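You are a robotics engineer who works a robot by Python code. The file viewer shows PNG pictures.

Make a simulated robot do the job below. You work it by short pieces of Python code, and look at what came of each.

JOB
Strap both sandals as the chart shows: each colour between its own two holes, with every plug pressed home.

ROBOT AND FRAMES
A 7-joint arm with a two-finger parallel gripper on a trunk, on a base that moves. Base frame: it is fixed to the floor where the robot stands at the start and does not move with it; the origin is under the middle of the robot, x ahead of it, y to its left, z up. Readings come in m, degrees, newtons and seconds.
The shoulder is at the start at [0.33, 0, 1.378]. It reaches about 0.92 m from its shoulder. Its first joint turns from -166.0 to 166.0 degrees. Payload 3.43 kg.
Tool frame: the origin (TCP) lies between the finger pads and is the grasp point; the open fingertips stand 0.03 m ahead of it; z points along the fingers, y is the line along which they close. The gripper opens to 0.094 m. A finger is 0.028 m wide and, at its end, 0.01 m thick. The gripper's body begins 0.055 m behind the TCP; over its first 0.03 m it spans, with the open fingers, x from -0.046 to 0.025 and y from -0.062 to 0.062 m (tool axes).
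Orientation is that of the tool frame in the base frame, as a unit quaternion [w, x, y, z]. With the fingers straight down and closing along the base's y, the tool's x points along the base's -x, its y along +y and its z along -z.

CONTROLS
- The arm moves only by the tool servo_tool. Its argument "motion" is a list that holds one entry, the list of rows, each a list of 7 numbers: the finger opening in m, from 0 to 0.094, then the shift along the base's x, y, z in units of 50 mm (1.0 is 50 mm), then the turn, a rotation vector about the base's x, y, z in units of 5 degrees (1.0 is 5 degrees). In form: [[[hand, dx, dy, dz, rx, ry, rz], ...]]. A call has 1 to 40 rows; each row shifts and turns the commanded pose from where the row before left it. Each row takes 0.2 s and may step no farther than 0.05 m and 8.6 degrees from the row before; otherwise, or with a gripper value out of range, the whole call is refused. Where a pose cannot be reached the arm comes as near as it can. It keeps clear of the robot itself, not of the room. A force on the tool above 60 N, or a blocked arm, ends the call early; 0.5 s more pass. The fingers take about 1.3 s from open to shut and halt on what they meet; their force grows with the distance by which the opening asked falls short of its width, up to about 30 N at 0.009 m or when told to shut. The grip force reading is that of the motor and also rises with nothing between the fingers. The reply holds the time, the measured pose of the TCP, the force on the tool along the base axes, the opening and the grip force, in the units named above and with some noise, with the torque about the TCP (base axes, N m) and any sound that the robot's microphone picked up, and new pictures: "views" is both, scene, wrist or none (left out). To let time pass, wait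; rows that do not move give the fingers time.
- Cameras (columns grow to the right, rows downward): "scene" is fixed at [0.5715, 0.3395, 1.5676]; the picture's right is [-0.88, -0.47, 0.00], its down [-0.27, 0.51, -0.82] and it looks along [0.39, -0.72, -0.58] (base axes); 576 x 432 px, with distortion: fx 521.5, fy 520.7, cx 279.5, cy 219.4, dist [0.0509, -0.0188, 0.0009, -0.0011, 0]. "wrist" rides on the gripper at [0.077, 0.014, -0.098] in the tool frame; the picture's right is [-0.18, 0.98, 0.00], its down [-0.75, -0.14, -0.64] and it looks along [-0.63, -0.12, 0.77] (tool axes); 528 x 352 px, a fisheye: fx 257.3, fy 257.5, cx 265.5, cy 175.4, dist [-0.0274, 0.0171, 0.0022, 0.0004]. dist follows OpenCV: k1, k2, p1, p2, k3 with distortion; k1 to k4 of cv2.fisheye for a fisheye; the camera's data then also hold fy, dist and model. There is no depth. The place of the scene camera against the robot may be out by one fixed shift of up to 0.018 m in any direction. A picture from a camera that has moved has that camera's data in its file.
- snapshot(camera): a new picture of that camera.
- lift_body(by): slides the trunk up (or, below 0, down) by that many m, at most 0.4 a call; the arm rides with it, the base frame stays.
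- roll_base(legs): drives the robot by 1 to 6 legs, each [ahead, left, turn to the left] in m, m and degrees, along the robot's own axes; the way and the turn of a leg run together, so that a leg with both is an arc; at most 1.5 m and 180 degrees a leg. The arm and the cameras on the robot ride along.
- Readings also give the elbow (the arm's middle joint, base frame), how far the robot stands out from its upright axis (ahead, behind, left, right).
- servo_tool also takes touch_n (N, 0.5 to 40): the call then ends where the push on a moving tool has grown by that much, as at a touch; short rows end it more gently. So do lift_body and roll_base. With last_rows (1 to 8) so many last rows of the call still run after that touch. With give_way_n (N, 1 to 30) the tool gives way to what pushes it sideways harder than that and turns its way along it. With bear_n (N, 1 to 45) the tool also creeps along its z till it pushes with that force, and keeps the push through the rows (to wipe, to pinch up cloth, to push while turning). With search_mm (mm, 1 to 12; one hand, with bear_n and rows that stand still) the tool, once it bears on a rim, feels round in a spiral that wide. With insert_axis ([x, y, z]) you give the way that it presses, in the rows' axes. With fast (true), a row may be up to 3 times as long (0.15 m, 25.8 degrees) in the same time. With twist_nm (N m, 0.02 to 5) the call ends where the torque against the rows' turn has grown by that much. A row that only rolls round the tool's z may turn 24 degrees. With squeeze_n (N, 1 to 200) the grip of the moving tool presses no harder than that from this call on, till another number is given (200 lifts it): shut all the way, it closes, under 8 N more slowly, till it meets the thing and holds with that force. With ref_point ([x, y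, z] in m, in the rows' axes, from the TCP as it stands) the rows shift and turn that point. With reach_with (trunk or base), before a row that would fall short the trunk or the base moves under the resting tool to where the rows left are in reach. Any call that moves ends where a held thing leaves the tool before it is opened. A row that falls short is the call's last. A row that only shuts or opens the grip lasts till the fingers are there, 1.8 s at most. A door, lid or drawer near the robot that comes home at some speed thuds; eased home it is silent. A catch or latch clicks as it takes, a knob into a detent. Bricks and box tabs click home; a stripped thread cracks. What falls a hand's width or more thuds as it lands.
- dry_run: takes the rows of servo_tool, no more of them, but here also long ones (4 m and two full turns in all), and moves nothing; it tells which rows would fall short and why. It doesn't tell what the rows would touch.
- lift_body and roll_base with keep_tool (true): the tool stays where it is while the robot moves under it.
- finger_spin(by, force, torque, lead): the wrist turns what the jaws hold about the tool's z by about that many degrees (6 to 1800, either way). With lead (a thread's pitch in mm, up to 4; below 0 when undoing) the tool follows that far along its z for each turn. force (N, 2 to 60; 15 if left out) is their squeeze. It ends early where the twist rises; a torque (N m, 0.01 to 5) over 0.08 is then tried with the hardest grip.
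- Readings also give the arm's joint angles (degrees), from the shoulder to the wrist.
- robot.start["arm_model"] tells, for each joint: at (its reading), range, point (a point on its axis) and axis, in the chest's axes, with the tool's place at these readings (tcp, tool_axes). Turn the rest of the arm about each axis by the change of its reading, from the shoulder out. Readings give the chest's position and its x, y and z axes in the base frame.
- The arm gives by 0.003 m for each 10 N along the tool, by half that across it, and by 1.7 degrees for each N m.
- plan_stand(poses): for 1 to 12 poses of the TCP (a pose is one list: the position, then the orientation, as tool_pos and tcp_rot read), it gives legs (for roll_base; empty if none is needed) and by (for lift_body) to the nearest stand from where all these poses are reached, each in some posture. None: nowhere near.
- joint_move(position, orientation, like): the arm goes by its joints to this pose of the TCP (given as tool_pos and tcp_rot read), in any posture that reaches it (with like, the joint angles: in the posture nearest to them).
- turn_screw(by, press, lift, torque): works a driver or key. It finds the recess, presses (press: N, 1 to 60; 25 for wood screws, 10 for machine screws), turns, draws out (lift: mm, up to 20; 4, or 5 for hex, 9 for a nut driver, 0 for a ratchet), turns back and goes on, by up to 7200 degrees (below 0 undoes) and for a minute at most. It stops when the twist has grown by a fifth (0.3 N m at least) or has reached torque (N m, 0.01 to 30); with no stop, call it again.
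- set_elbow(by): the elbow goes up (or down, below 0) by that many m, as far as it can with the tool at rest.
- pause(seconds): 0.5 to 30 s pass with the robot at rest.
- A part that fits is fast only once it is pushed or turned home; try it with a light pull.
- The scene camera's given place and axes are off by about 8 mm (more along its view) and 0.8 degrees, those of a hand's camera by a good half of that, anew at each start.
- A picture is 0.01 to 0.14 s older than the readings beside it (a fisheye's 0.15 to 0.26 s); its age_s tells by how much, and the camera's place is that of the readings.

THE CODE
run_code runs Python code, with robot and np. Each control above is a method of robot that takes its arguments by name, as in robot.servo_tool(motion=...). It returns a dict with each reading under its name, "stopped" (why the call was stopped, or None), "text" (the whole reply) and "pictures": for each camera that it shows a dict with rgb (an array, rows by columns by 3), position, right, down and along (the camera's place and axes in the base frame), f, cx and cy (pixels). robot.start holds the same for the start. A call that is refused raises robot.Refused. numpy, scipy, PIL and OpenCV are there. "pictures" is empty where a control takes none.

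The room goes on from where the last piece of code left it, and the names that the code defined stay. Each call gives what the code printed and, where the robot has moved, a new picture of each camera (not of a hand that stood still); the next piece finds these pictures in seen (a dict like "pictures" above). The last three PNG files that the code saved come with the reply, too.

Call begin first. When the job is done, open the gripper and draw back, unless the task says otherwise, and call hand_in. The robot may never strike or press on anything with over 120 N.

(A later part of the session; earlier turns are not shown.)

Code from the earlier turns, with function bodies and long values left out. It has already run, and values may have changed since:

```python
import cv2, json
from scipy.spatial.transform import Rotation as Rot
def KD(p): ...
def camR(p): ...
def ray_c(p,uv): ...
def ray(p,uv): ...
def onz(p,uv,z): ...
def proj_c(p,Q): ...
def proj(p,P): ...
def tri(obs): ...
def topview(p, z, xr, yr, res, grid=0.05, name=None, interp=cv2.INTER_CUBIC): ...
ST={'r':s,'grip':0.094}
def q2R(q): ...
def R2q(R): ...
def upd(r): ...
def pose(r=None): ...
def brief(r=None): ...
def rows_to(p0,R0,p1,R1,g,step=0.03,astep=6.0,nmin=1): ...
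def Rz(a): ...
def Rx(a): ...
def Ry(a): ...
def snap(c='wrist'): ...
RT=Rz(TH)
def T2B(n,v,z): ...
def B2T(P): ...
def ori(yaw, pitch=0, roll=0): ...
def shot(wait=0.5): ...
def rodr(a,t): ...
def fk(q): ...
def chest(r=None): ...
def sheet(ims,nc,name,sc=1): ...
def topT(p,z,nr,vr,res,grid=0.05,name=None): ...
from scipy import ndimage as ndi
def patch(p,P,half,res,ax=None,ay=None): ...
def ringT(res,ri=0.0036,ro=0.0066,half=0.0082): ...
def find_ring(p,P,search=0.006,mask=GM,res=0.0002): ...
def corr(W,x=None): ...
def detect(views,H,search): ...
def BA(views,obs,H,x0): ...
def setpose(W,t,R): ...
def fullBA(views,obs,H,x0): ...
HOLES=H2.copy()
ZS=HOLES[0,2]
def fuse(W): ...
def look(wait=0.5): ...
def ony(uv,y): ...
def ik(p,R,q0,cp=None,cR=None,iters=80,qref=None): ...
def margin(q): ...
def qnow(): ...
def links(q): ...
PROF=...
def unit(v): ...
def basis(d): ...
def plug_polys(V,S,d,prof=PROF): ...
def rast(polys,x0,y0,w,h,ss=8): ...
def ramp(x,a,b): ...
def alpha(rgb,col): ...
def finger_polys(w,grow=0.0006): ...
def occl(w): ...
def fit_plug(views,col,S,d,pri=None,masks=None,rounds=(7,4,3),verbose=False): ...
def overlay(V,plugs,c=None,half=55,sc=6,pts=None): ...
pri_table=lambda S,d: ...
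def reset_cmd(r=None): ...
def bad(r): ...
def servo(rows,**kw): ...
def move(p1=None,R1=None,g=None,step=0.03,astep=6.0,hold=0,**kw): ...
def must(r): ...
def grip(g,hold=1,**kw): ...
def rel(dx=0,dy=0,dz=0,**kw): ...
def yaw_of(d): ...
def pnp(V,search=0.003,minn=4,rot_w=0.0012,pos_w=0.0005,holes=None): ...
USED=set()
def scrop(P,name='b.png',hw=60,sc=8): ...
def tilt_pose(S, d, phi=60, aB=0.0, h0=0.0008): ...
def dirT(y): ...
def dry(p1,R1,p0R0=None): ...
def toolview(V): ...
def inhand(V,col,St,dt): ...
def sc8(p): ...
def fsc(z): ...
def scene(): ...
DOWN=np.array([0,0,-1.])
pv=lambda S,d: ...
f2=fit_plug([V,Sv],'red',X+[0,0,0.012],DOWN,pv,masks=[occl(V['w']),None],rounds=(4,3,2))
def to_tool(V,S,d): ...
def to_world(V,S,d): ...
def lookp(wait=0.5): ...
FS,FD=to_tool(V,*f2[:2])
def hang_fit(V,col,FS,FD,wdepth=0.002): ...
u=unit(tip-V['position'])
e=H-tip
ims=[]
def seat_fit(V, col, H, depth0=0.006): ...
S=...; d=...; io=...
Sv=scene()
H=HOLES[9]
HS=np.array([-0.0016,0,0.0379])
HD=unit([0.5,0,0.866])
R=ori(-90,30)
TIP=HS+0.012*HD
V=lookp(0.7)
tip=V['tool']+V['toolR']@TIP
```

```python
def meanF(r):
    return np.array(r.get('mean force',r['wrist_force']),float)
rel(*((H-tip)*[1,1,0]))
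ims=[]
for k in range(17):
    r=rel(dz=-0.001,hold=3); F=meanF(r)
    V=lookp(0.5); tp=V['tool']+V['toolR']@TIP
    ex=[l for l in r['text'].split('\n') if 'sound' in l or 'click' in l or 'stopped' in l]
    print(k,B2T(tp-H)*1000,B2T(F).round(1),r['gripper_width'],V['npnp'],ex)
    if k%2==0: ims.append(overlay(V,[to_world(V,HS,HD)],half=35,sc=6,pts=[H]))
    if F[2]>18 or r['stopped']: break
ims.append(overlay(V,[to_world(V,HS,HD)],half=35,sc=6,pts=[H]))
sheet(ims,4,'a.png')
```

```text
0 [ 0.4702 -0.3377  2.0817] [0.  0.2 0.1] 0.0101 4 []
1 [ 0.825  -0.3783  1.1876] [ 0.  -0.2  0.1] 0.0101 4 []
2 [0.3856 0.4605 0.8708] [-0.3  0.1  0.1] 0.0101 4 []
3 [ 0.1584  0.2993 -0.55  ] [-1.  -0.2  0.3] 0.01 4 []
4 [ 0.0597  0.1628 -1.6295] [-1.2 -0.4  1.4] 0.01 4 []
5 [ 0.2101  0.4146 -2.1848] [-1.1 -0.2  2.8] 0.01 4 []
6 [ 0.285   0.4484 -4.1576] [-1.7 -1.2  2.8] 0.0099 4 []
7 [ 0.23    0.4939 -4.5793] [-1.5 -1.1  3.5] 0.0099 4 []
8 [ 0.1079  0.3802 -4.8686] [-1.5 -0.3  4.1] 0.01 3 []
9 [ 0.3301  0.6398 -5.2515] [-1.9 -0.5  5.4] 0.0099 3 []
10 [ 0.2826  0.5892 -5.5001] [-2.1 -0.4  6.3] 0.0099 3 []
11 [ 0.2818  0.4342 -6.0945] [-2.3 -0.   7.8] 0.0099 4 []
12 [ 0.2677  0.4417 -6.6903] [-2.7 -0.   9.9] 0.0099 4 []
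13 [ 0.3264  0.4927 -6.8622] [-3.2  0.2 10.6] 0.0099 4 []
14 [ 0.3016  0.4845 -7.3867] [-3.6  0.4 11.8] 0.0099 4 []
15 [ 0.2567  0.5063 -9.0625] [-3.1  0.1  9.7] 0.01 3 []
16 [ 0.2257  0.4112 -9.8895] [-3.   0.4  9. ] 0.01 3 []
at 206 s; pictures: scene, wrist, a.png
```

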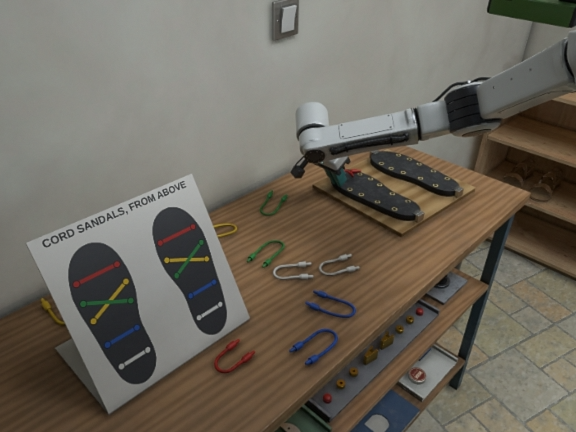

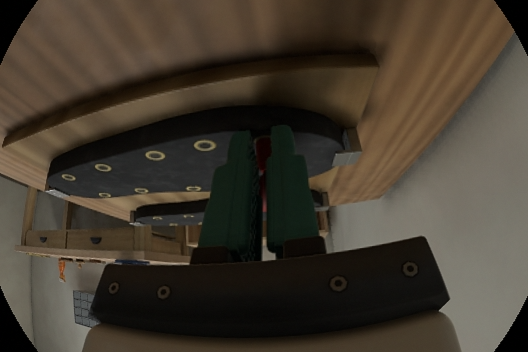

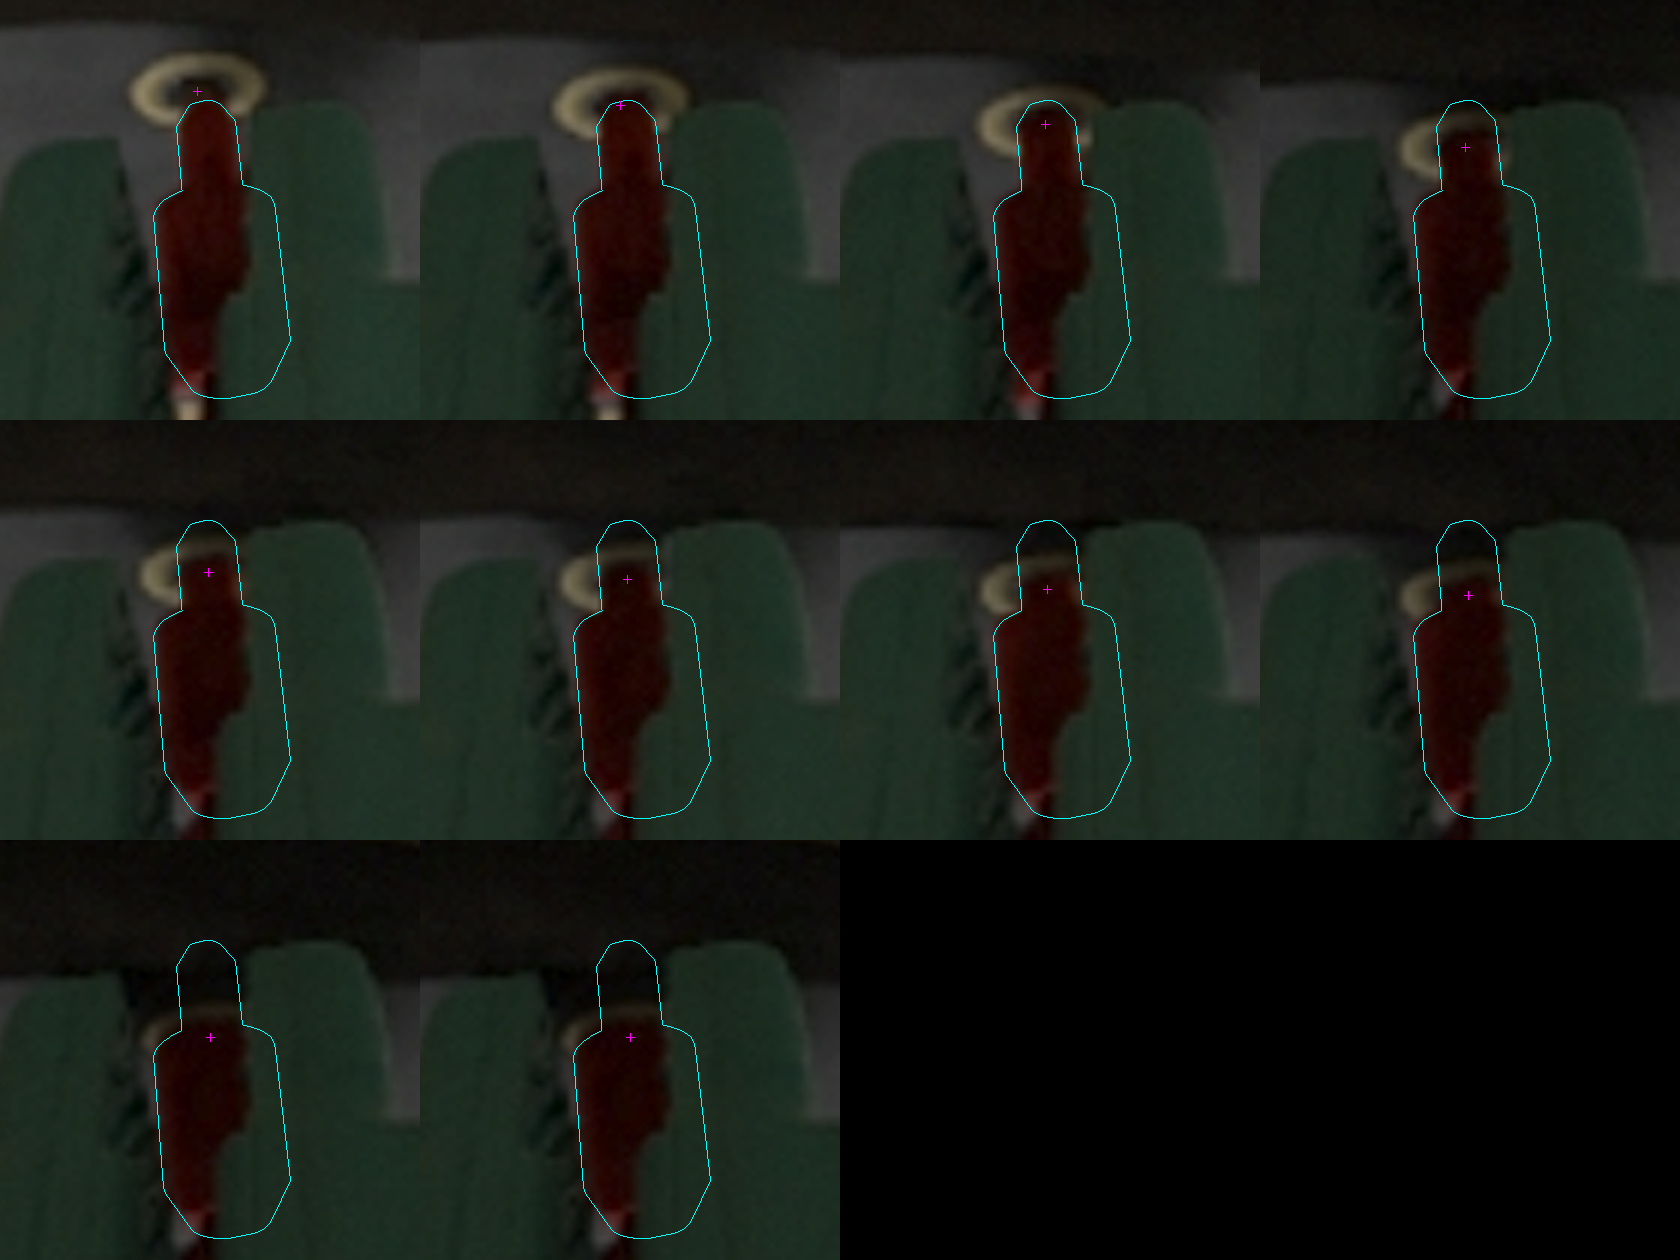

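```python
ims=[]
for k in range(8):
    lat=np.clip(F*[1,1,0]*0.0001,-0.0004,0.0004)
    r=rel(lat[0],lat[1],-0.001,hold=3); F=meanF(r)
    V=lookp(0.5); tp=V['tool']+V['toolR']@TIP
    ex=[l for l in r['text'].split('\n') if 'sound' in l or 'click' in l or 'stopped' in l]
    print(k,B2T(tp-H)*1000,B2T(F).round(1),r['wrist_torque'],r['gripper_width'],V['npnp'],ex)
    ims.append(overlay(V,[to_world(V,HS,HD)],half=35,sc=6,pts=[H]))
    if F[2]>18 or r['stopped']: break
sheet(ims,4,'a.png'); print(r['text'])
```

```text
0 [  0.3306   0.6345 -11.2657] [-1.4  1.3  9. ] [-0.11, 0.09, -0.01] 0.01 3 []
1 [  0.2019   0.4346 -11.4611] [-1.   1.1 11.6] [-0.21, 0.11, 0.0] 0.01 3 []
2 [  0.2825   0.5705 -11.3749] [-2.8  2.  14.4] [-0.23, 0.18, -0.07] 0.01 3 []
3 [  0.3157   0.5966 -11.3682] [-1.   1.2 14.1] [-0.23, 0.14, -0.07] 0.01 3 []
4 [  0.2524   0.4705 -11.4468] [-3.1 -0.2 17. ] [-0.28, 0.23, -0.11] 0.01 3 []
5 [  0.4653   0.4703 -11.4811] [-3.3  0.4 18.8] [-0.35, 0.22, -0.04] 0.0099 3 []
time_s: 213.4
tool_pos: [0.9912, -0.7616, 0.8849]
tcp_rot: [0.16, 0.775, 0.573, -0.212]
wrist_force: [-2.5, 0.9, 18.9]
mean force: [-3.04, 1.34, 18.85]
wrist_torque: [-0.35, 0.22, -0.04]
gripper_width: 0.0099
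grip_force: 30.3
joint angles: [31.2, 50.6, -90.5, 66.3, 30.0, -95.4, 132.7]
elbow: [0.6934, -0.7092, 1.1449]
joints allow a turn about the tool's z of: [50.0, -320.0]
trunk travel left (down, up): [-0.575, 0.035]
robot x, y, heading: [0.1547, -0.4232, -16.6]
stands out: [0.945, 0.451, 0.317, 0.338]
chest position: [0.4726, -0.5187, 1.3794]
chest axes: [[0.9578, -0.2873, 0.0004], [0.2873, 0.9578, -0.0001], [-0.0003, 0.0002, 1.0]]
at 214 s; pictures: scene, wrist, a.png
```

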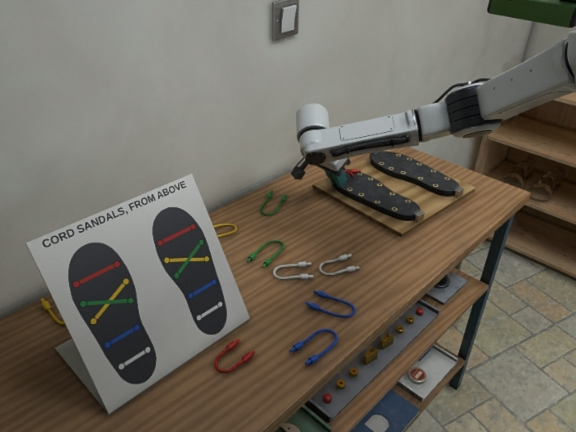

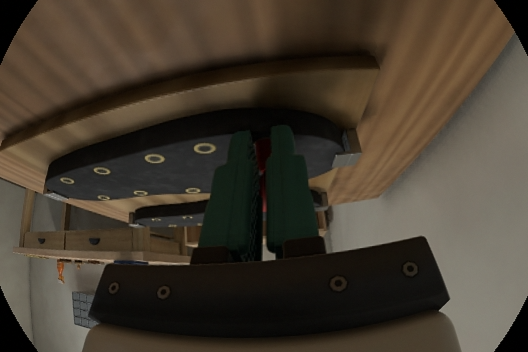

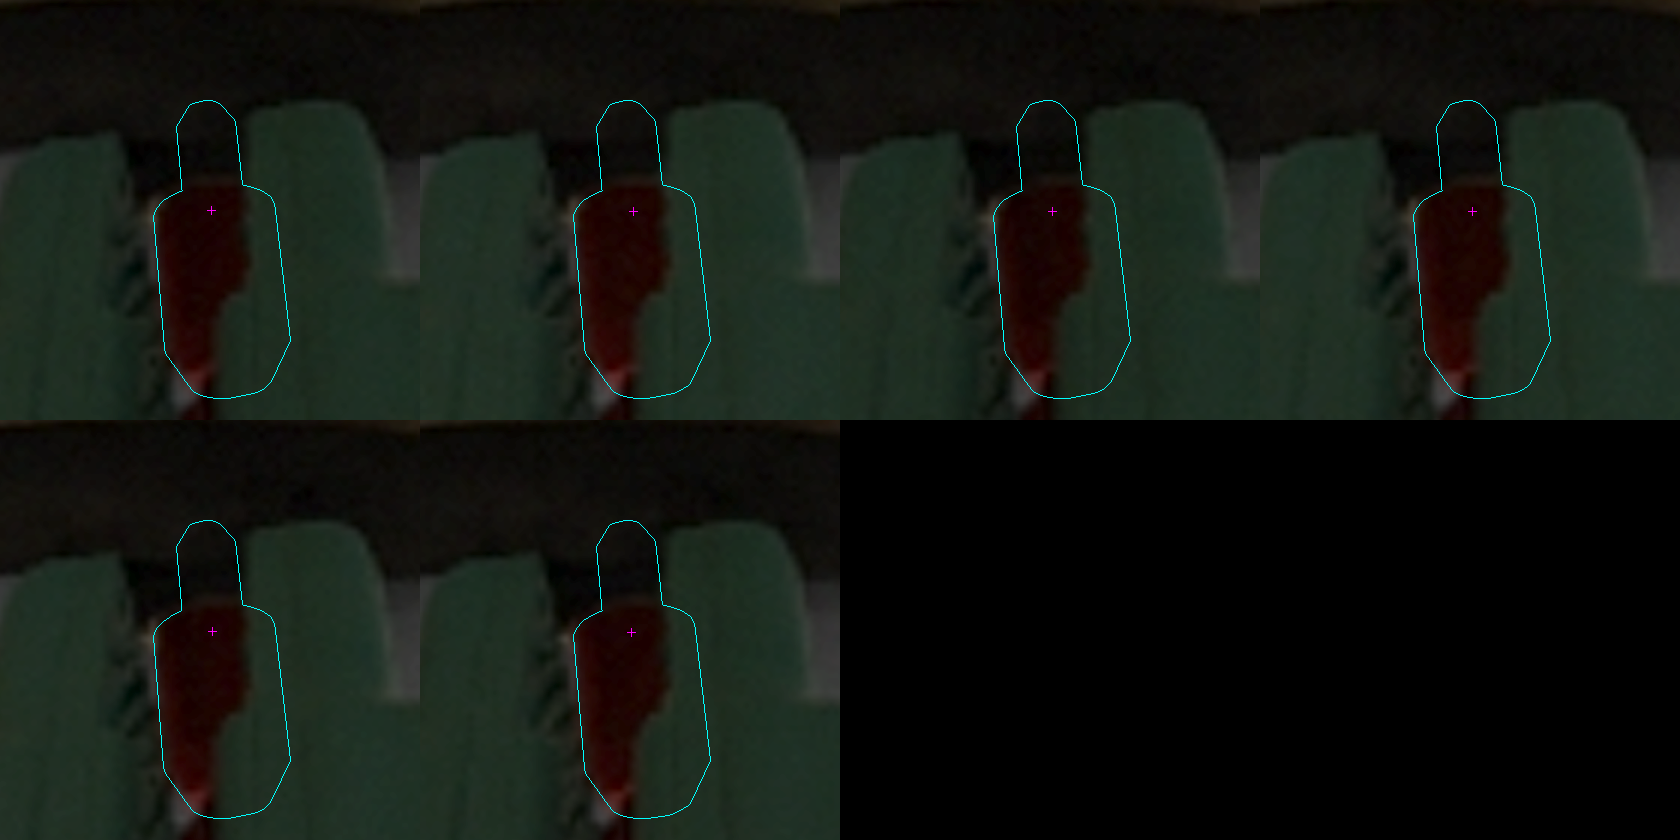

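```python
for k in range(12):
    r=rel(0,0,0.001,hold=3); F=meanF(r)
    if F[2]<5:
        V=lookp(0.5); tp=V['tool']+V['toolR']@TIP; print(k,B2T(tp-H)*1000,B2T(F).round(1))
    if F[2]<-2.5: break
r=rel(0,0,-0.001,hold=2)
grip(0.024); reset_cmd()
R=ST['cmd'][1]
must(rel(*(-0.012*R[:,2]),step=0.004)); V1=lookp(0.5)
must(rel(*(-0.035*R[:,2]+T2B(0,0.0,0.01)),step=0.008)); V2=lookp(0.5)
must(move(T2B(1.15,-0.50,0.95),ori(-90,0),g=0.06)); V3=lookp(1); brief()
USED.add(9)
sheet([overlay(V1,[(H,DOWN)],half=35,sc=8),overlay(V2,[(H,DOWN)],half=35,sc=8),overlay(V3,[(H,DOWN)],c=proj(V3,(H+HOLES[4])/2)[0],half=70,sc=4)],3,'a.png'); scrop(H+T2B(0,-0.04,0.02),hw=45,sc=10)
```

```text
5 [  0.4031   0.6791 -11.4555] [ 1.5 -0.3  4.5]
6 [  0.398    0.8029 -11.4176] [ 2.6 -0.2  2.5]
7 [  0.3862   0.8583 -11.4012] [ 2.7 -0.3  3.1]
8 [  0.3305   0.7366 -11.3859] [ 3.2 -0.7 -1.4]
9 [  0.3153   0.7774 -11.392 ] [ 4.1 -0.1 -3.4]
t 233.7 pos [0.9533, -0.8144, 0.9515] F [0.3, -0.6, 0.2] w 0.06 g 0.0 q [51.4, 49.2, -76.3, 84.3, 47.8, -96.7, 115.6] stop None
   >> mean force: [-0.25, -0.02, 0.07]
at 234 s; pictures: scene, wrist, a.png, b.png
```

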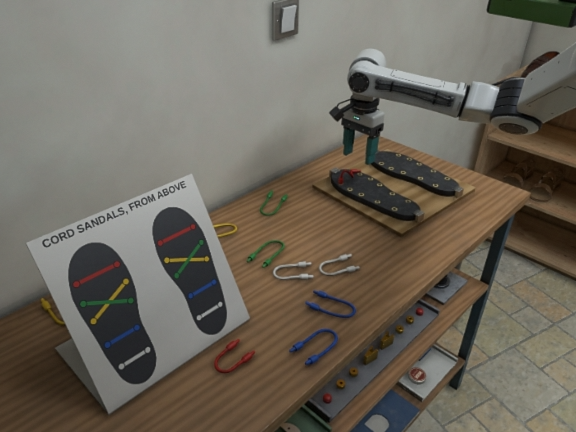

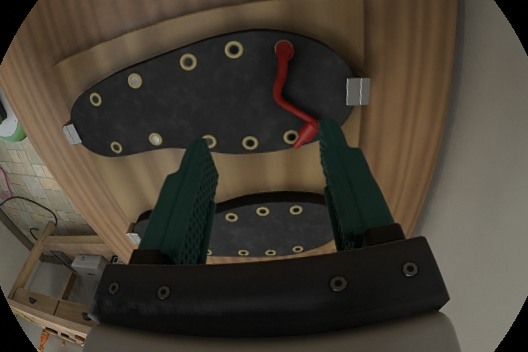

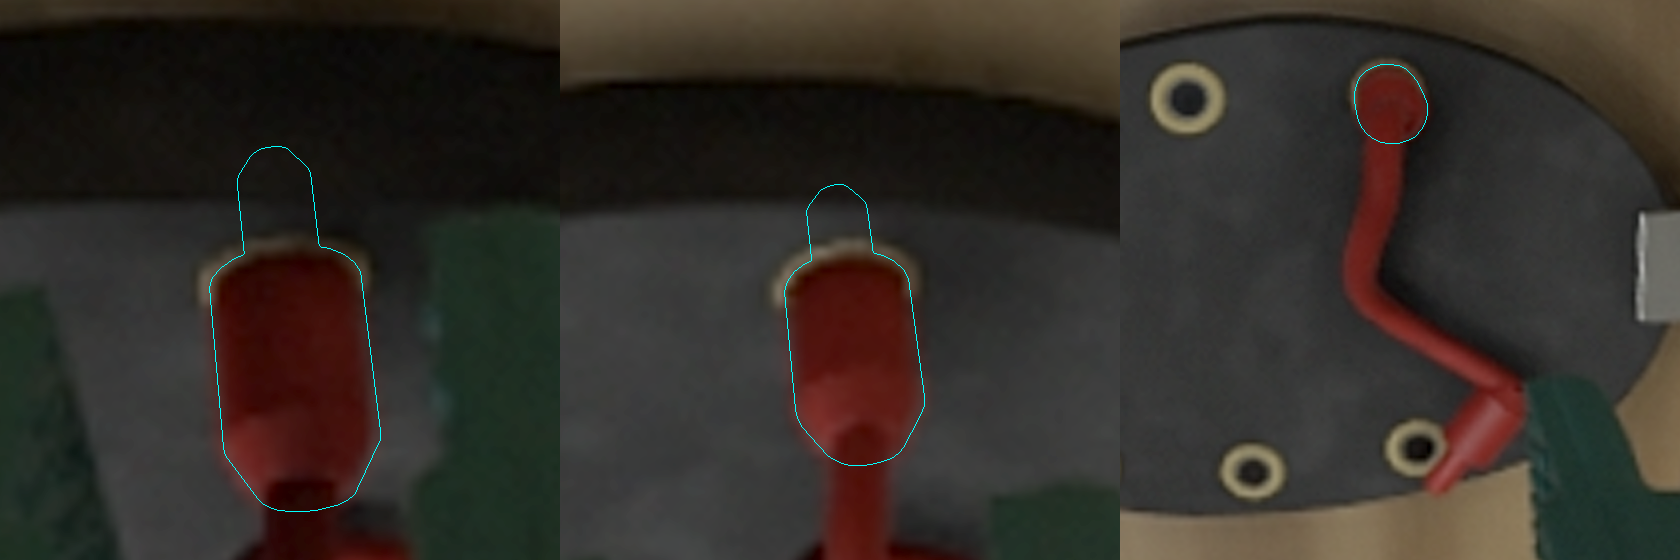

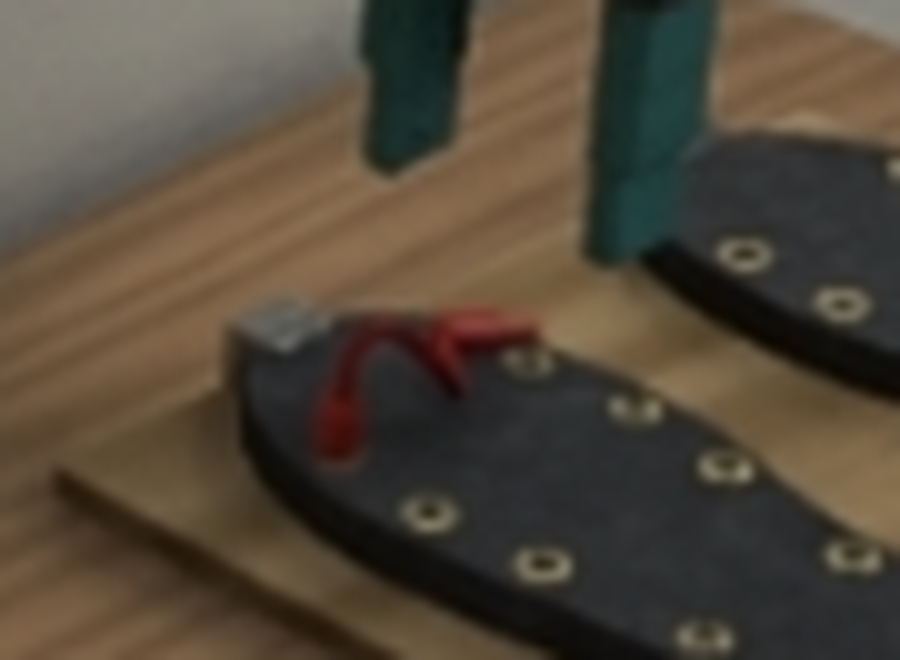

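```python
def plug_tmpl(yaw,res):
    g=np.arange(-0.024,0.0241,res); N,Vv=np.meshgrid(-g,-g,indexing='ij')
    c,s_=np.cos(np.radians(yaw)),np.sin(np.radians(yaw)); a_=-(N*c+Vv*s_)+0.003; l=np.abs(-N*s_+Vv*c)
    rr=np.where(a_<-0.012,-1,np.where(a_<0,0.003,np.where(a_<0.014,0.006,np.where(a_<0.018,0.006-(a_-0.014)*0.55,-1))))
    pos=l<rr; dist=ndi.distance_transform_edt(~pos)*res
    neg=(dist>0.0005)&(dist<0.0045)&(a_<0.013)
    return (pos/pos.sum()-0.8*neg/neg.sum()).astype(np.float32)
def find_plugs(V,col,z,c,half=0.08,res=0.0006,top=3,use_mask=True):
    cT=B2T(c); g=np.arange(half,-half,-res); N,Vv=np.meshgrid(cT[0]+g,cT[1]+g,indexing='ij')
    Pw=np.stack([N.ravel(),Vv.ravel(),np.full(N.size,z)],1)@RT.T
    uv=proj(V,Pw).astype(np.float32); A=alpha(V['rgb'],col)
    if use_mask and V.get('w') is not None: A=A*(1-occl(V['w']))
    Tm=cv2.remap(A.astype(np.float32),uv[:,0].reshape(N.shape),uv[:,1].reshape(N.shape),cv2.INTER_LINEAR)
    ys=np.arange(0,360,7.5); M=np.stack([cv2.filter2D(Tm,-1,plug_tmpl(y,res),borderType=cv2.BORDER_CONSTANT) for y in ys])
    best=M.max(0); out=[]
    for k in range(top):
        i,j=np.unravel_index(best.argmax(),best.shape); y=ys[M[:,i,j].argmax()]; d=dirT(y)
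        out.append((T2B(N[i,j],Vv[i,j],z)+0.003*d,d,float(best[i,j])))
        best[(N-N[i,j])**2+(Vv-Vv[i,j])**2<0.014**2]=-9
    return out
def pri_on(z): return lambda S,d:[(S[2]-z)/0.0002,d[2]/0.02]
def show(p): return (B2T(p[0]).round(4).tolist(),round(float(yaw_of(p[1])),1),round(float(np.degrees(np.arcsin(p[1][2]))),1),p[2])
ZSP=ZS+0.0058
must(move(T2B(1.18,-0.545,0.93),ori(-90,-5),g=0.06)); V=lookp(0.5)
for p in find_plugs(V,'red',ZSP,HOLES[4]): print(show(p))
p=find_plugs(V,'red',ZSP,HOLES[4])[0]; p=fit_plug([V],'red',p[0],p[1],pri_on(ZSP)); print(show(p))
print(show(fit_plug([V,V3],'red',p[0],p[1])))
sheet([overlay(V,[p[:2]],half=80,sc=5)],1,'a.png')
```

```text
([1.1754, -0.5351, 0.8585], -127.5, 0.0, 0.8422465920448303)
([1.176, -0.5148, 0.8585], 127.5, 0.0, 0.6536627411842346)
([1.1587, -0.4743, 0.8585], -112.5, 0.0, 0.6173580288887024)
([1.1761, -0.5341, 0.8586], -127.1, 0.1, [0.78])
([1.1761, -0.5339, 0.8589], -127.8, 1.4, [0.78, 0.71])
at 235 s; pictures: scene, wrist, a.png
```

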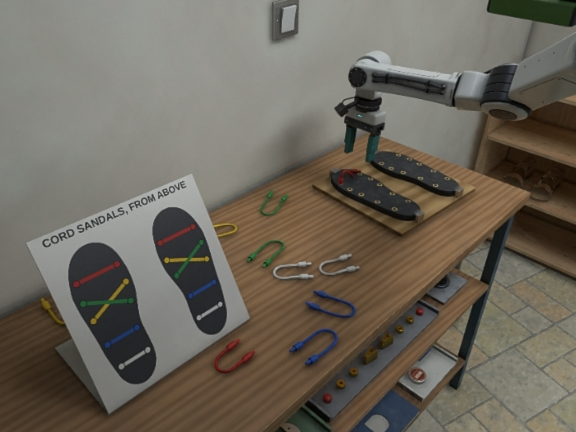

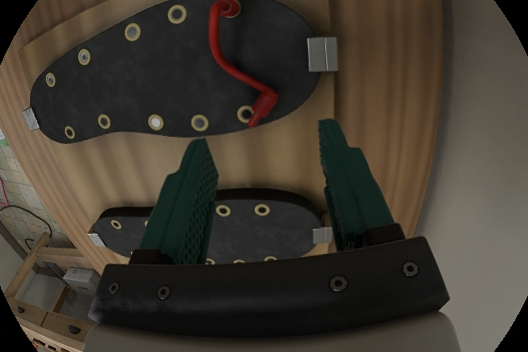

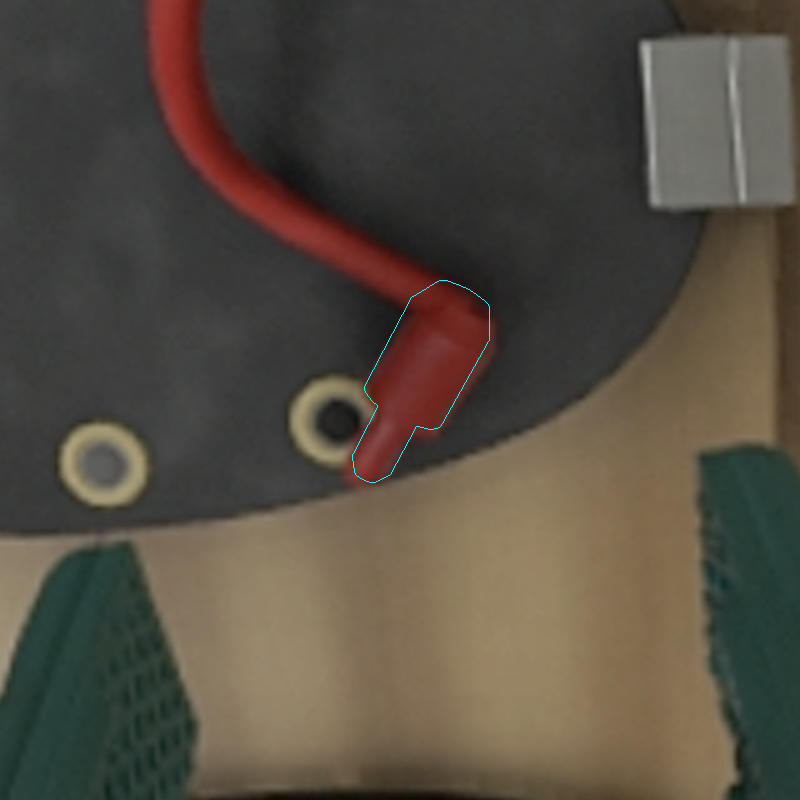

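```python
PROF=PROF[:4]
TAILP=[((0.013,0.016),(0.032,0.016))]
def fit_plug(views,col,S,d,pri=None,masks=None,rounds=(7,4,3),onesided=False):
    S=np.array(S,float); d=unit(d); S_0=S.copy(); d_0=d.copy()
    for rad in rounds:
        data=[]
        for k,V in enumerate(views):
            pl=plug_polys(V,S,d,PROF); lo=np.floor(pl.reshape(-1,2).min(0))-rad-4; hi=np.ceil(pl.reshape(-1,2).max(0))+rad+4
            x0,y0=int(max(lo[0],0)),int(max(lo[1],0)); x1,y1=int(min(hi[0],V['rgb'].shape[1])),int(min(hi[1],V['rgb'].shape[0]))
            if x1-x0<5 or y1-y0<5: continue
            w,h=x1-x0,y1-y0; A=alpha(V['rgb'][y0:y1,x0:x1],col)
            Wt=cv2.dilate((rast(pl,x0,y0,w,h)>0.3).astype(np.uint8),cv2.getStructuringElement(cv2.MORPH_ELLIPSE,(2*rad+1,2*rad+1))).astype(np.float32)
            m=occl(V['w']) if masks is None else masks[k]
            if m is not None: Wt*=1-m[y0:y1,x0:x1]
            t0_,t1_=proj(V,[S-0.012*d,S-0.02*d]); yy,xx=np.mgrid[y0:y1,x0:x1]
            Tz=((xx-t0_[0])*(t1_-t0_)[0]+(yy-t0_[1])*(t1_-t0_)[1])>0
            data.append((V,x0,y0,w,h,A,Wt,Tz))
        if not data: return S,d,[0]
        e1,e2=basis(d); sig=max(0.7,rad/3.5)
        def get(z): return S+z[:3]*0.001,unit(d+0.05*(z[3]*e1+z[4]*e2))
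        def f(z):
            S1,d1=get(z); out=[]
            for V,x0,y0,w,h,A,Wt,Tz in data:
                E=(rast(plug_polys(V,S1,d1,PROF),x0,y0,w,h)-A)*Wt
                E=np.where(Tz&(E<0),0.15*E,E).astype(np.float32)
                out.append(cv2.GaussianBlur(E,(0,0),sig).ravel())
            if pri: out.append(np.array(pri(S1,d1)))
            out.append((S1-S_0)/0.05); out.append((d1-d_0)/2)
            return np.concatenate(out)
        z=np.zeros(5); r0=f(z); lam=0.01
        for it in range(12):
            J=np.stack([(f(z+0.15*e)-f(z-0.15*e))/0.3 for e in np.eye(5)],1)
            ok=False
            for _ in range(5):
                dz=-np.linalg.solve(J.T@J+lam*np.eye(5),J.T@r0); m_=np.abs(dz).max()
                if m_>3: dz*=3/m_
                r1=f(z+dz)
                if r1@r1<r0@r0: z=z+dz;r0=r1;ok=True;lam=max(lam/3,0.003);break
                lam=lam*5+0.2
            if not ok or m_<0.02: break
        S,d=get(z)
    ious=[]
    for V,x0,y0,w,h,A,Wt,Tz in data:
        M=rast(plug_polys(V,S,d,PROF),x0,y0,w,h); A2=np.where(Tz,np.minimum(A,M),A)
        ious.append(round(float((np.minimum(M,A2)*Wt).sum()/max(1e-6,(np.maximum(M,A2)*Wt).sum())),2))
    return S,d,ious
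p=fit_plug([V],'red',p[0],p[1],pri_on(ZSP)); print(show(p)); ims=[overlay(V,[p[:2]],half=70,sc=4)]
def vpose(S,d,zs,ac,flip=False,h=0.0012):
    d=unit([d[0],d[1],0]); P=S-ac*d; P[2]=zs+0.03+h
    return P,ori(yaw_of(d)+(180 if flip else 0))
def descend(P,R,over=0.002,tn=3.0,back=0.0008):
    # go down to P; stop at a touch and back off a little
    must(move(P+[0,0,0.006],R,step=0.008,touch_n=7))
    r=move(P-[0,0,over],R,step=0.0008,touch_n=tn)
    if r['stopped']: dz=ST['cmd'][0][2]-P[2]; rel(dz=back); return dz
    if 'out of reach' in r['text']: must(r)
    return None
S,d=p[:2]; P,R=vpose(S,d,ZS,-0.001)
must(move(P+[0,0,0.035],R,g=0.026)); brief()
print(descend(P,R,over=0.0)); V=lookp(); ims.append(overlay(V,[p[:2]],half=70,sc=4))
r=grip(0.0); brief(); V=lookp()
GS,GD=to_tool(V,S,d); GS[1]=0; GD=np.array([-1.,0,0]); print(GS)
must(rel(dz=0.008,step=0.004))
Sg=T2B(1.145,-0.541,ZSP); dg=dirT(-95); Pg,Rg=vpose(Sg,dg,ZS,-0.001)
must(move(Pg-0.015*dg+[0,0,0.008],Rg,step=0.005,astep=3)); must(move(Pg+[0,0,0.004],step=0.004)); V=lookp(); ims.append(overlay(V,[(Sg,dg)],half=70,sc=4))
sheet(ims,3,'a.png'); brief()
```

```text
([1.1758, -0.5347, 0.8585], -130.0, 0.0, [0.9])
t 236.8 pos [0.9662, -0.8565, 0.9188] F [0.4, 0.2, 0.1] w 0.0261 g 0.1 q [44.9, 48.5, -67.9, 68.8, 44.2, -91.3, 145.2] stop None
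   >> joints allow a turn about the tool's z of: [30.0, -330.0]
None
t 241.8 pos [0.9672, -0.8554, 0.8836] F [-1.5, -0.4, 0.4] w 0.0108 g 30.4 q [43.4, 47.8, -69.7, 63.3, 44.0, -85.6, 144.1] stop None
   >> mean force: [0.03, 0.01, -0.1] | joints allow a turn about the tool's z of: [30.0, -330.0]
[0.0005 0.     0.0255]
t 247.8 pos [0.9385, -0.8543, 0.8895] F [1.4, -0.5, 0.2] w 0.0108 g 30.0 q [52.1, 47.6, -78.0, 73.2, 46.4, -87.3, 112.7] stop None
   >> mean force: [0.06, -0.21, -0.1]
at 248 s; pictures: scene, wrist, a.png
```

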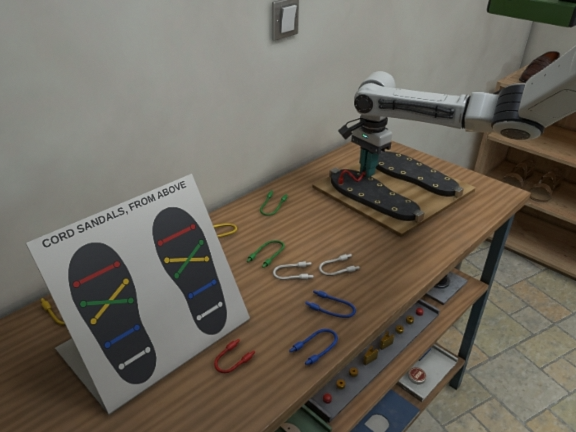

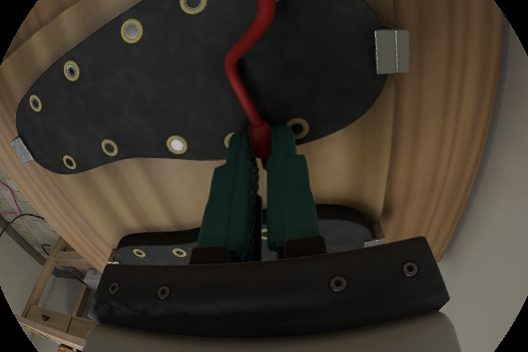

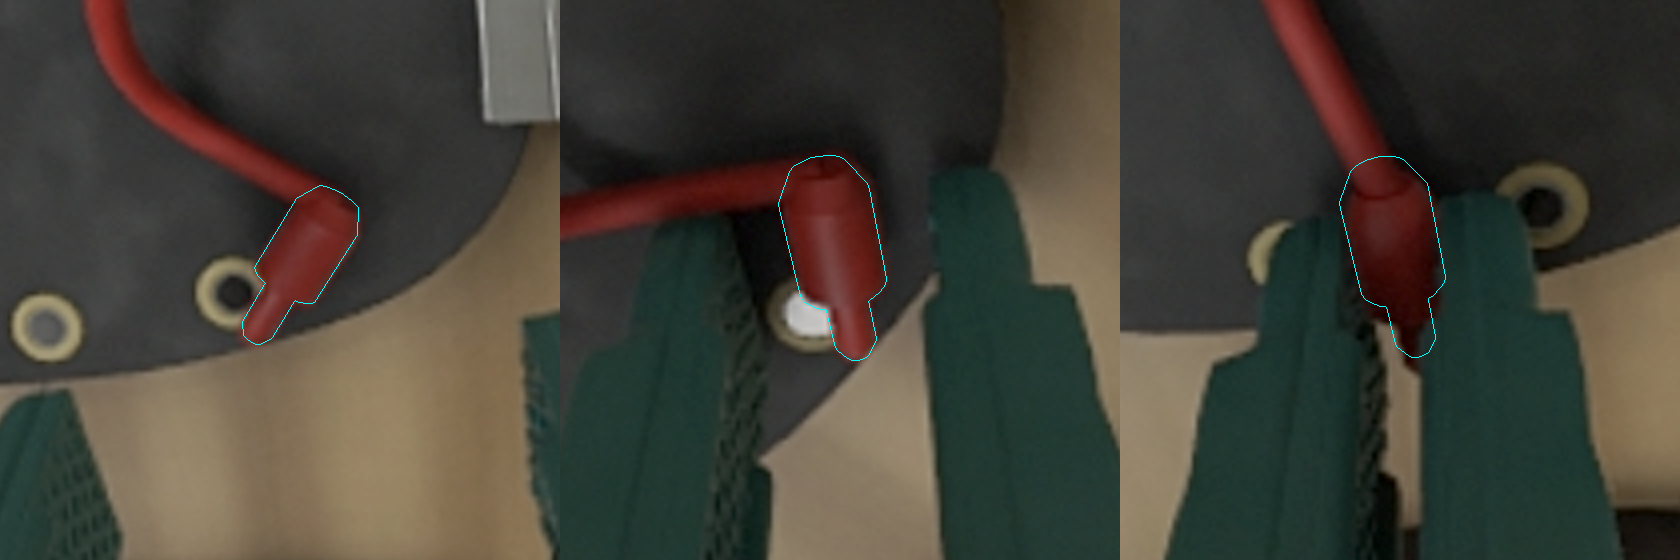

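```python
must(move(Pg+[0,0,0.0003],step=0.0015,touch_n=5)); grip(0.024)
must(rel(dz=0.04,step=0.012)); V=lookp()
p=fit_plug([V],'red',Sg,dg,pri_on(ZSP)); print(show(p))
sheet([overlay(V,[p[:2]],half=90,sc=4)],1,'a.png')
def tilt_pose(S,d,zs,phi=60,aB=0.0,h0=0.0005):
    R=ori(yaw_of(d)+180,-phi); A=np.array([-0.0135,0,0.03]); B=np.array([0.0135,0,0.03])
    dd=unit([d[0],d[1],0]); Bw=S-aB*dd; P=Bw-R@B; P[2]=zs+h0-(R@A)[2]
    return P,R
P,R=tilt_pose(p[0],p[1],ZS)
cp,cR=chest(); print(B2T(cp))
def ikpath(poses,q0,cp,cR,n=6):
    q=q0; out=[]; p0,R0=poses[0]; 
    q,e=ik(p0,R0,q,cp,cR,iters=50); worst=(margin(q),e)
    for p1,R1 in poses[1:]:
        rv=Rot.from_matrix(R1@R0.T).as_rotvec()
        for t in np.linspace(0,1,n+1)[1:]:
            q,e=ik(p0+t*(p1-p0),Rot.from_rotvec(t*rv).as_matrix()@R0,q,cp,cR,iters=25); worst=(min(worst[0],margin(q)),max(worst[1],e))
        out.append(q); p0,R0=p1,R1
    return out,worst
def linksc(q,cp,cR):
    pc,Rc,ps,ax=fk(q); w=ps[4]+ax[4]*((ps[5]-ps[4])@ax[4])
    return np.array([B2T(cp+cR@x) for x in (ps[3],w,ps[5])])
for sh in [(0.603,-0.359,1.378),(0.70,-0.359,1.378),(0.70,-0.359,1.28),(0.75,-0.25,1.3),(0.75,-0.45,1.3),(0.65,-0.45,1.25)]:
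    c2=T2B(*sh)
    out,w=ikpath([(T2B(1.1,-0.5,0.95),ori(0,0)),(P,R),(HOLES[4]+[0,0,0.03]-ori(0,30)@HS,ori(0,30))],np.radians([60,60,-105,105,60,-88,50]),c2,cR)
    print(sh,np.round(w,3),[np.degrees(q).round().tolist() for q in out],linksc(out[0],c2,cR).round(2).tolist())
```

```text
([1.1465, -0.5359, 0.8585], -103.8, -0.1, [0.92])
[ 0.6034 -0.359   1.3803]
(0.603, -0.359, 1.378) [17.383  0.   ] [[8.0, 58.0, -119.0, 27.0, 56.0, -94.0, -36.0], [74.0, 39.0, -91.0, 95.0, 28.0, -65.0, 23.0]] [[0.91, -0.37, 1.16], [1.15, -0.3, 0.95], [1.2, -0.33, 0.98]]
(0.7, -0.359, 1.378) [10.922  0.   ] [[28.0, 70.0, -136.0, 77.0, 64.0, -102.0, -8.0], [94.0, 47.0, -116.0, 112.0, 25.0, -62.0, 34.0]] [[1.01, -0.49, 1.22], [1.14, -0.31, 0.97], [1.2, -0.33, 0.98]]
(0.7, -0.359, 1.28) [9.217 0.   ] [[29.0, 86.0, -138.0, 95.0, 76.0, -103.0, -2.0], [90.0, 63.0, -113.0, 125.0, 34.0, -67.0, 45.0]] [[1.03, -0.51, 1.23], [1.13, -0.32, 0.98], [1.2, -0.33, 0.98]]
(0.75, -0.25, 1.3) [6.64 0.  ] [[47.0, 83.0, -140.0, 100.0, 60.0, -103.0, -6.0], [106.0, 58.0, -109.0, 120.0, 43.0, -63.0, 22.0]] [[1.02, -0.5, 1.23], [1.14, -0.31, 0.98], [1.2, -0.33, 0.98]]
(0.75, -0.45, 1.3) [8.065 0.   ] [[19.0, 85.0, -139.0, 100.0, 86.0, -102.0, 11.0], [88.0, 63.0, -127.0, 134.0, 19.0, -71.0, 63.0]] [[1.11, -0.54, 1.24], [1.13, -0.32, 0.99], [1.2, -0.33, 0.98]]
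(0.65, -0.45, 1.25) [9.773 0.   ] [[15.0, 87.0, -134.0, 83.0, 86.0, -105.0, -6.0], [73.0, 69.0, -110.0, 124.0, 35.0, -71.0, 62.0]] [[1.01, -0.52, 1.21], [1.14, -0.31, 0.98], [1.2, -0.33, 0.98]]
at 252 s; pictures: scene, wrist, a.png
```

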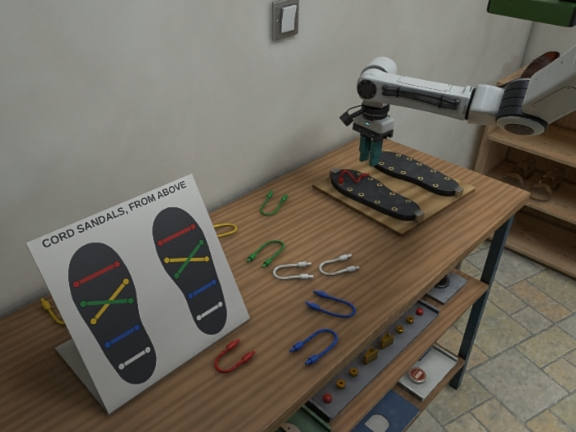

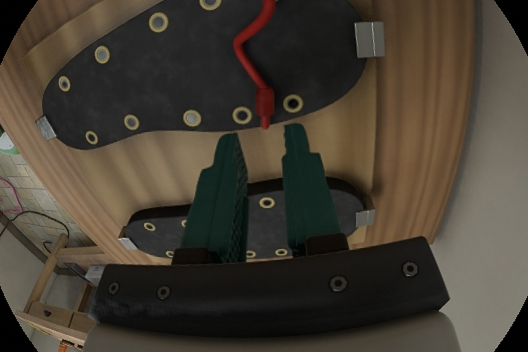

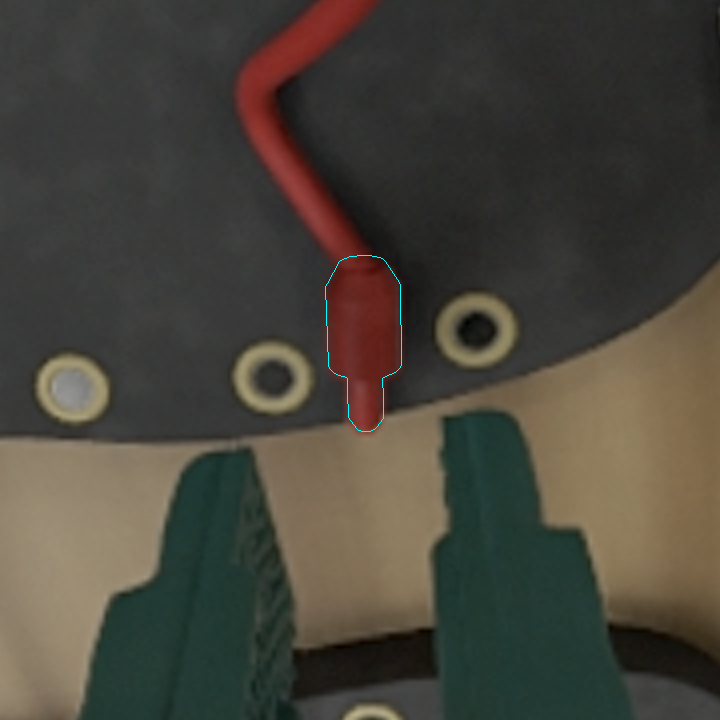

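```python
must(move(T2B(1.08,-0.5,0.97),ori(-20,0))); 
def base_to(n,v,z=None,keep=False):
    cp,cR=chest(); dlt=cR.T@(T2B(n,v,0)-cp)
    if np.hypot(dlt[0],dlt[1])>0.012:
        r=upd(robot.roll_base(legs=[[float(dlt[0]),float(dlt[1]),0]],keep_tool=keep)); reset_cmd()
        if r['stopped']: brief(); raise RuntimeError('base')
    if z is not None and abs(z-chest()[0][2])>0.015:
        r=upd(robot.lift_body(by=float(z-chest()[0][2]),keep_tool=True)); reset_cmd()
        if r['stopped']: brief()
    print('chest',B2T(chest()[0]))
base_to(0.67,-0.37,keep=True)
def drys(poses):
    p0,R0=ST['cmd']; rows=[]
    for p1,R1 in poses:
        rows+=rows_to(p0,R0,p1,R1,ST['grip'],0.1,15); p0,R0=p1,R1
    return robot.dry_run(motion=[rows[:40]])['text']
R2=ori(80,30)
print(drys([(P+[0,0,0.08],ori(76,0)),(P+[0,0,0.06],R),(P,R),(P+[0,0,0.03],R),(HOLES[4]+[0,0,0.03]-R2@HS,R2),(HOLES[4]-R2@HS,R2)]))
```

```text
chest [ 0.6685 -0.37    1.3791]
every row is in reach
at 257 s; pictures: scene, wrist
```

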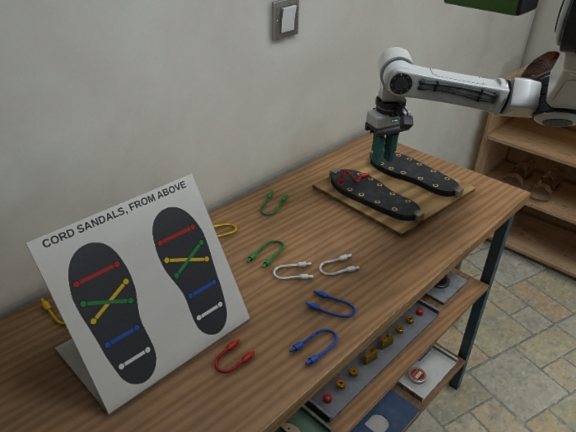

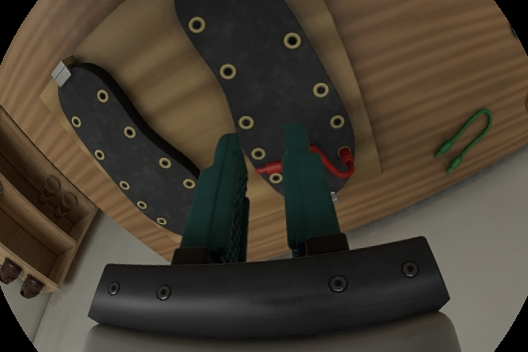

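```python
S,d=p[:2]; P,R=tilt_pose(S,d,ZS)
must(move(P+[0,0,0.09],ori(76,0),g=0.026)); must(move(P+[0,0,0.07],R)); must(move(P+[0,0,0.028],R,step=0.012,touch_n=8)); brief(); print(links(qnow()).round(3))
V=lookp(); p=fit_plug([V],'red',S,d,pri_on(ZSP)); print(show(p),V['npnp'])
sheet([overlay(V,[p[:2]],half=90,sc=4)],1,'a.png'); scrop(P,hw=60,sc=8)
```

```text
t 264.9 pos [0.9565, -0.8203, 0.9069] F [-0.6, -0.5, -0.1] w 0.0256 g 0.1 q [28.1, 67.1, -126.3, 72.1, 57.7, -108.4, -14.8] stop None
   >> joints allow a turn about the tool's z of: [190.0, -160.0]
[[ 0.977 -0.499  1.215]
 [ 1.14  -0.311  0.997]
 [ 1.199 -0.334  1.011]]
([1.1463, -0.536, 0.8585], -104.0, -0.2, [0.82]) 15
at 265 s; pictures: scene, wrist, a.png, b.png
```

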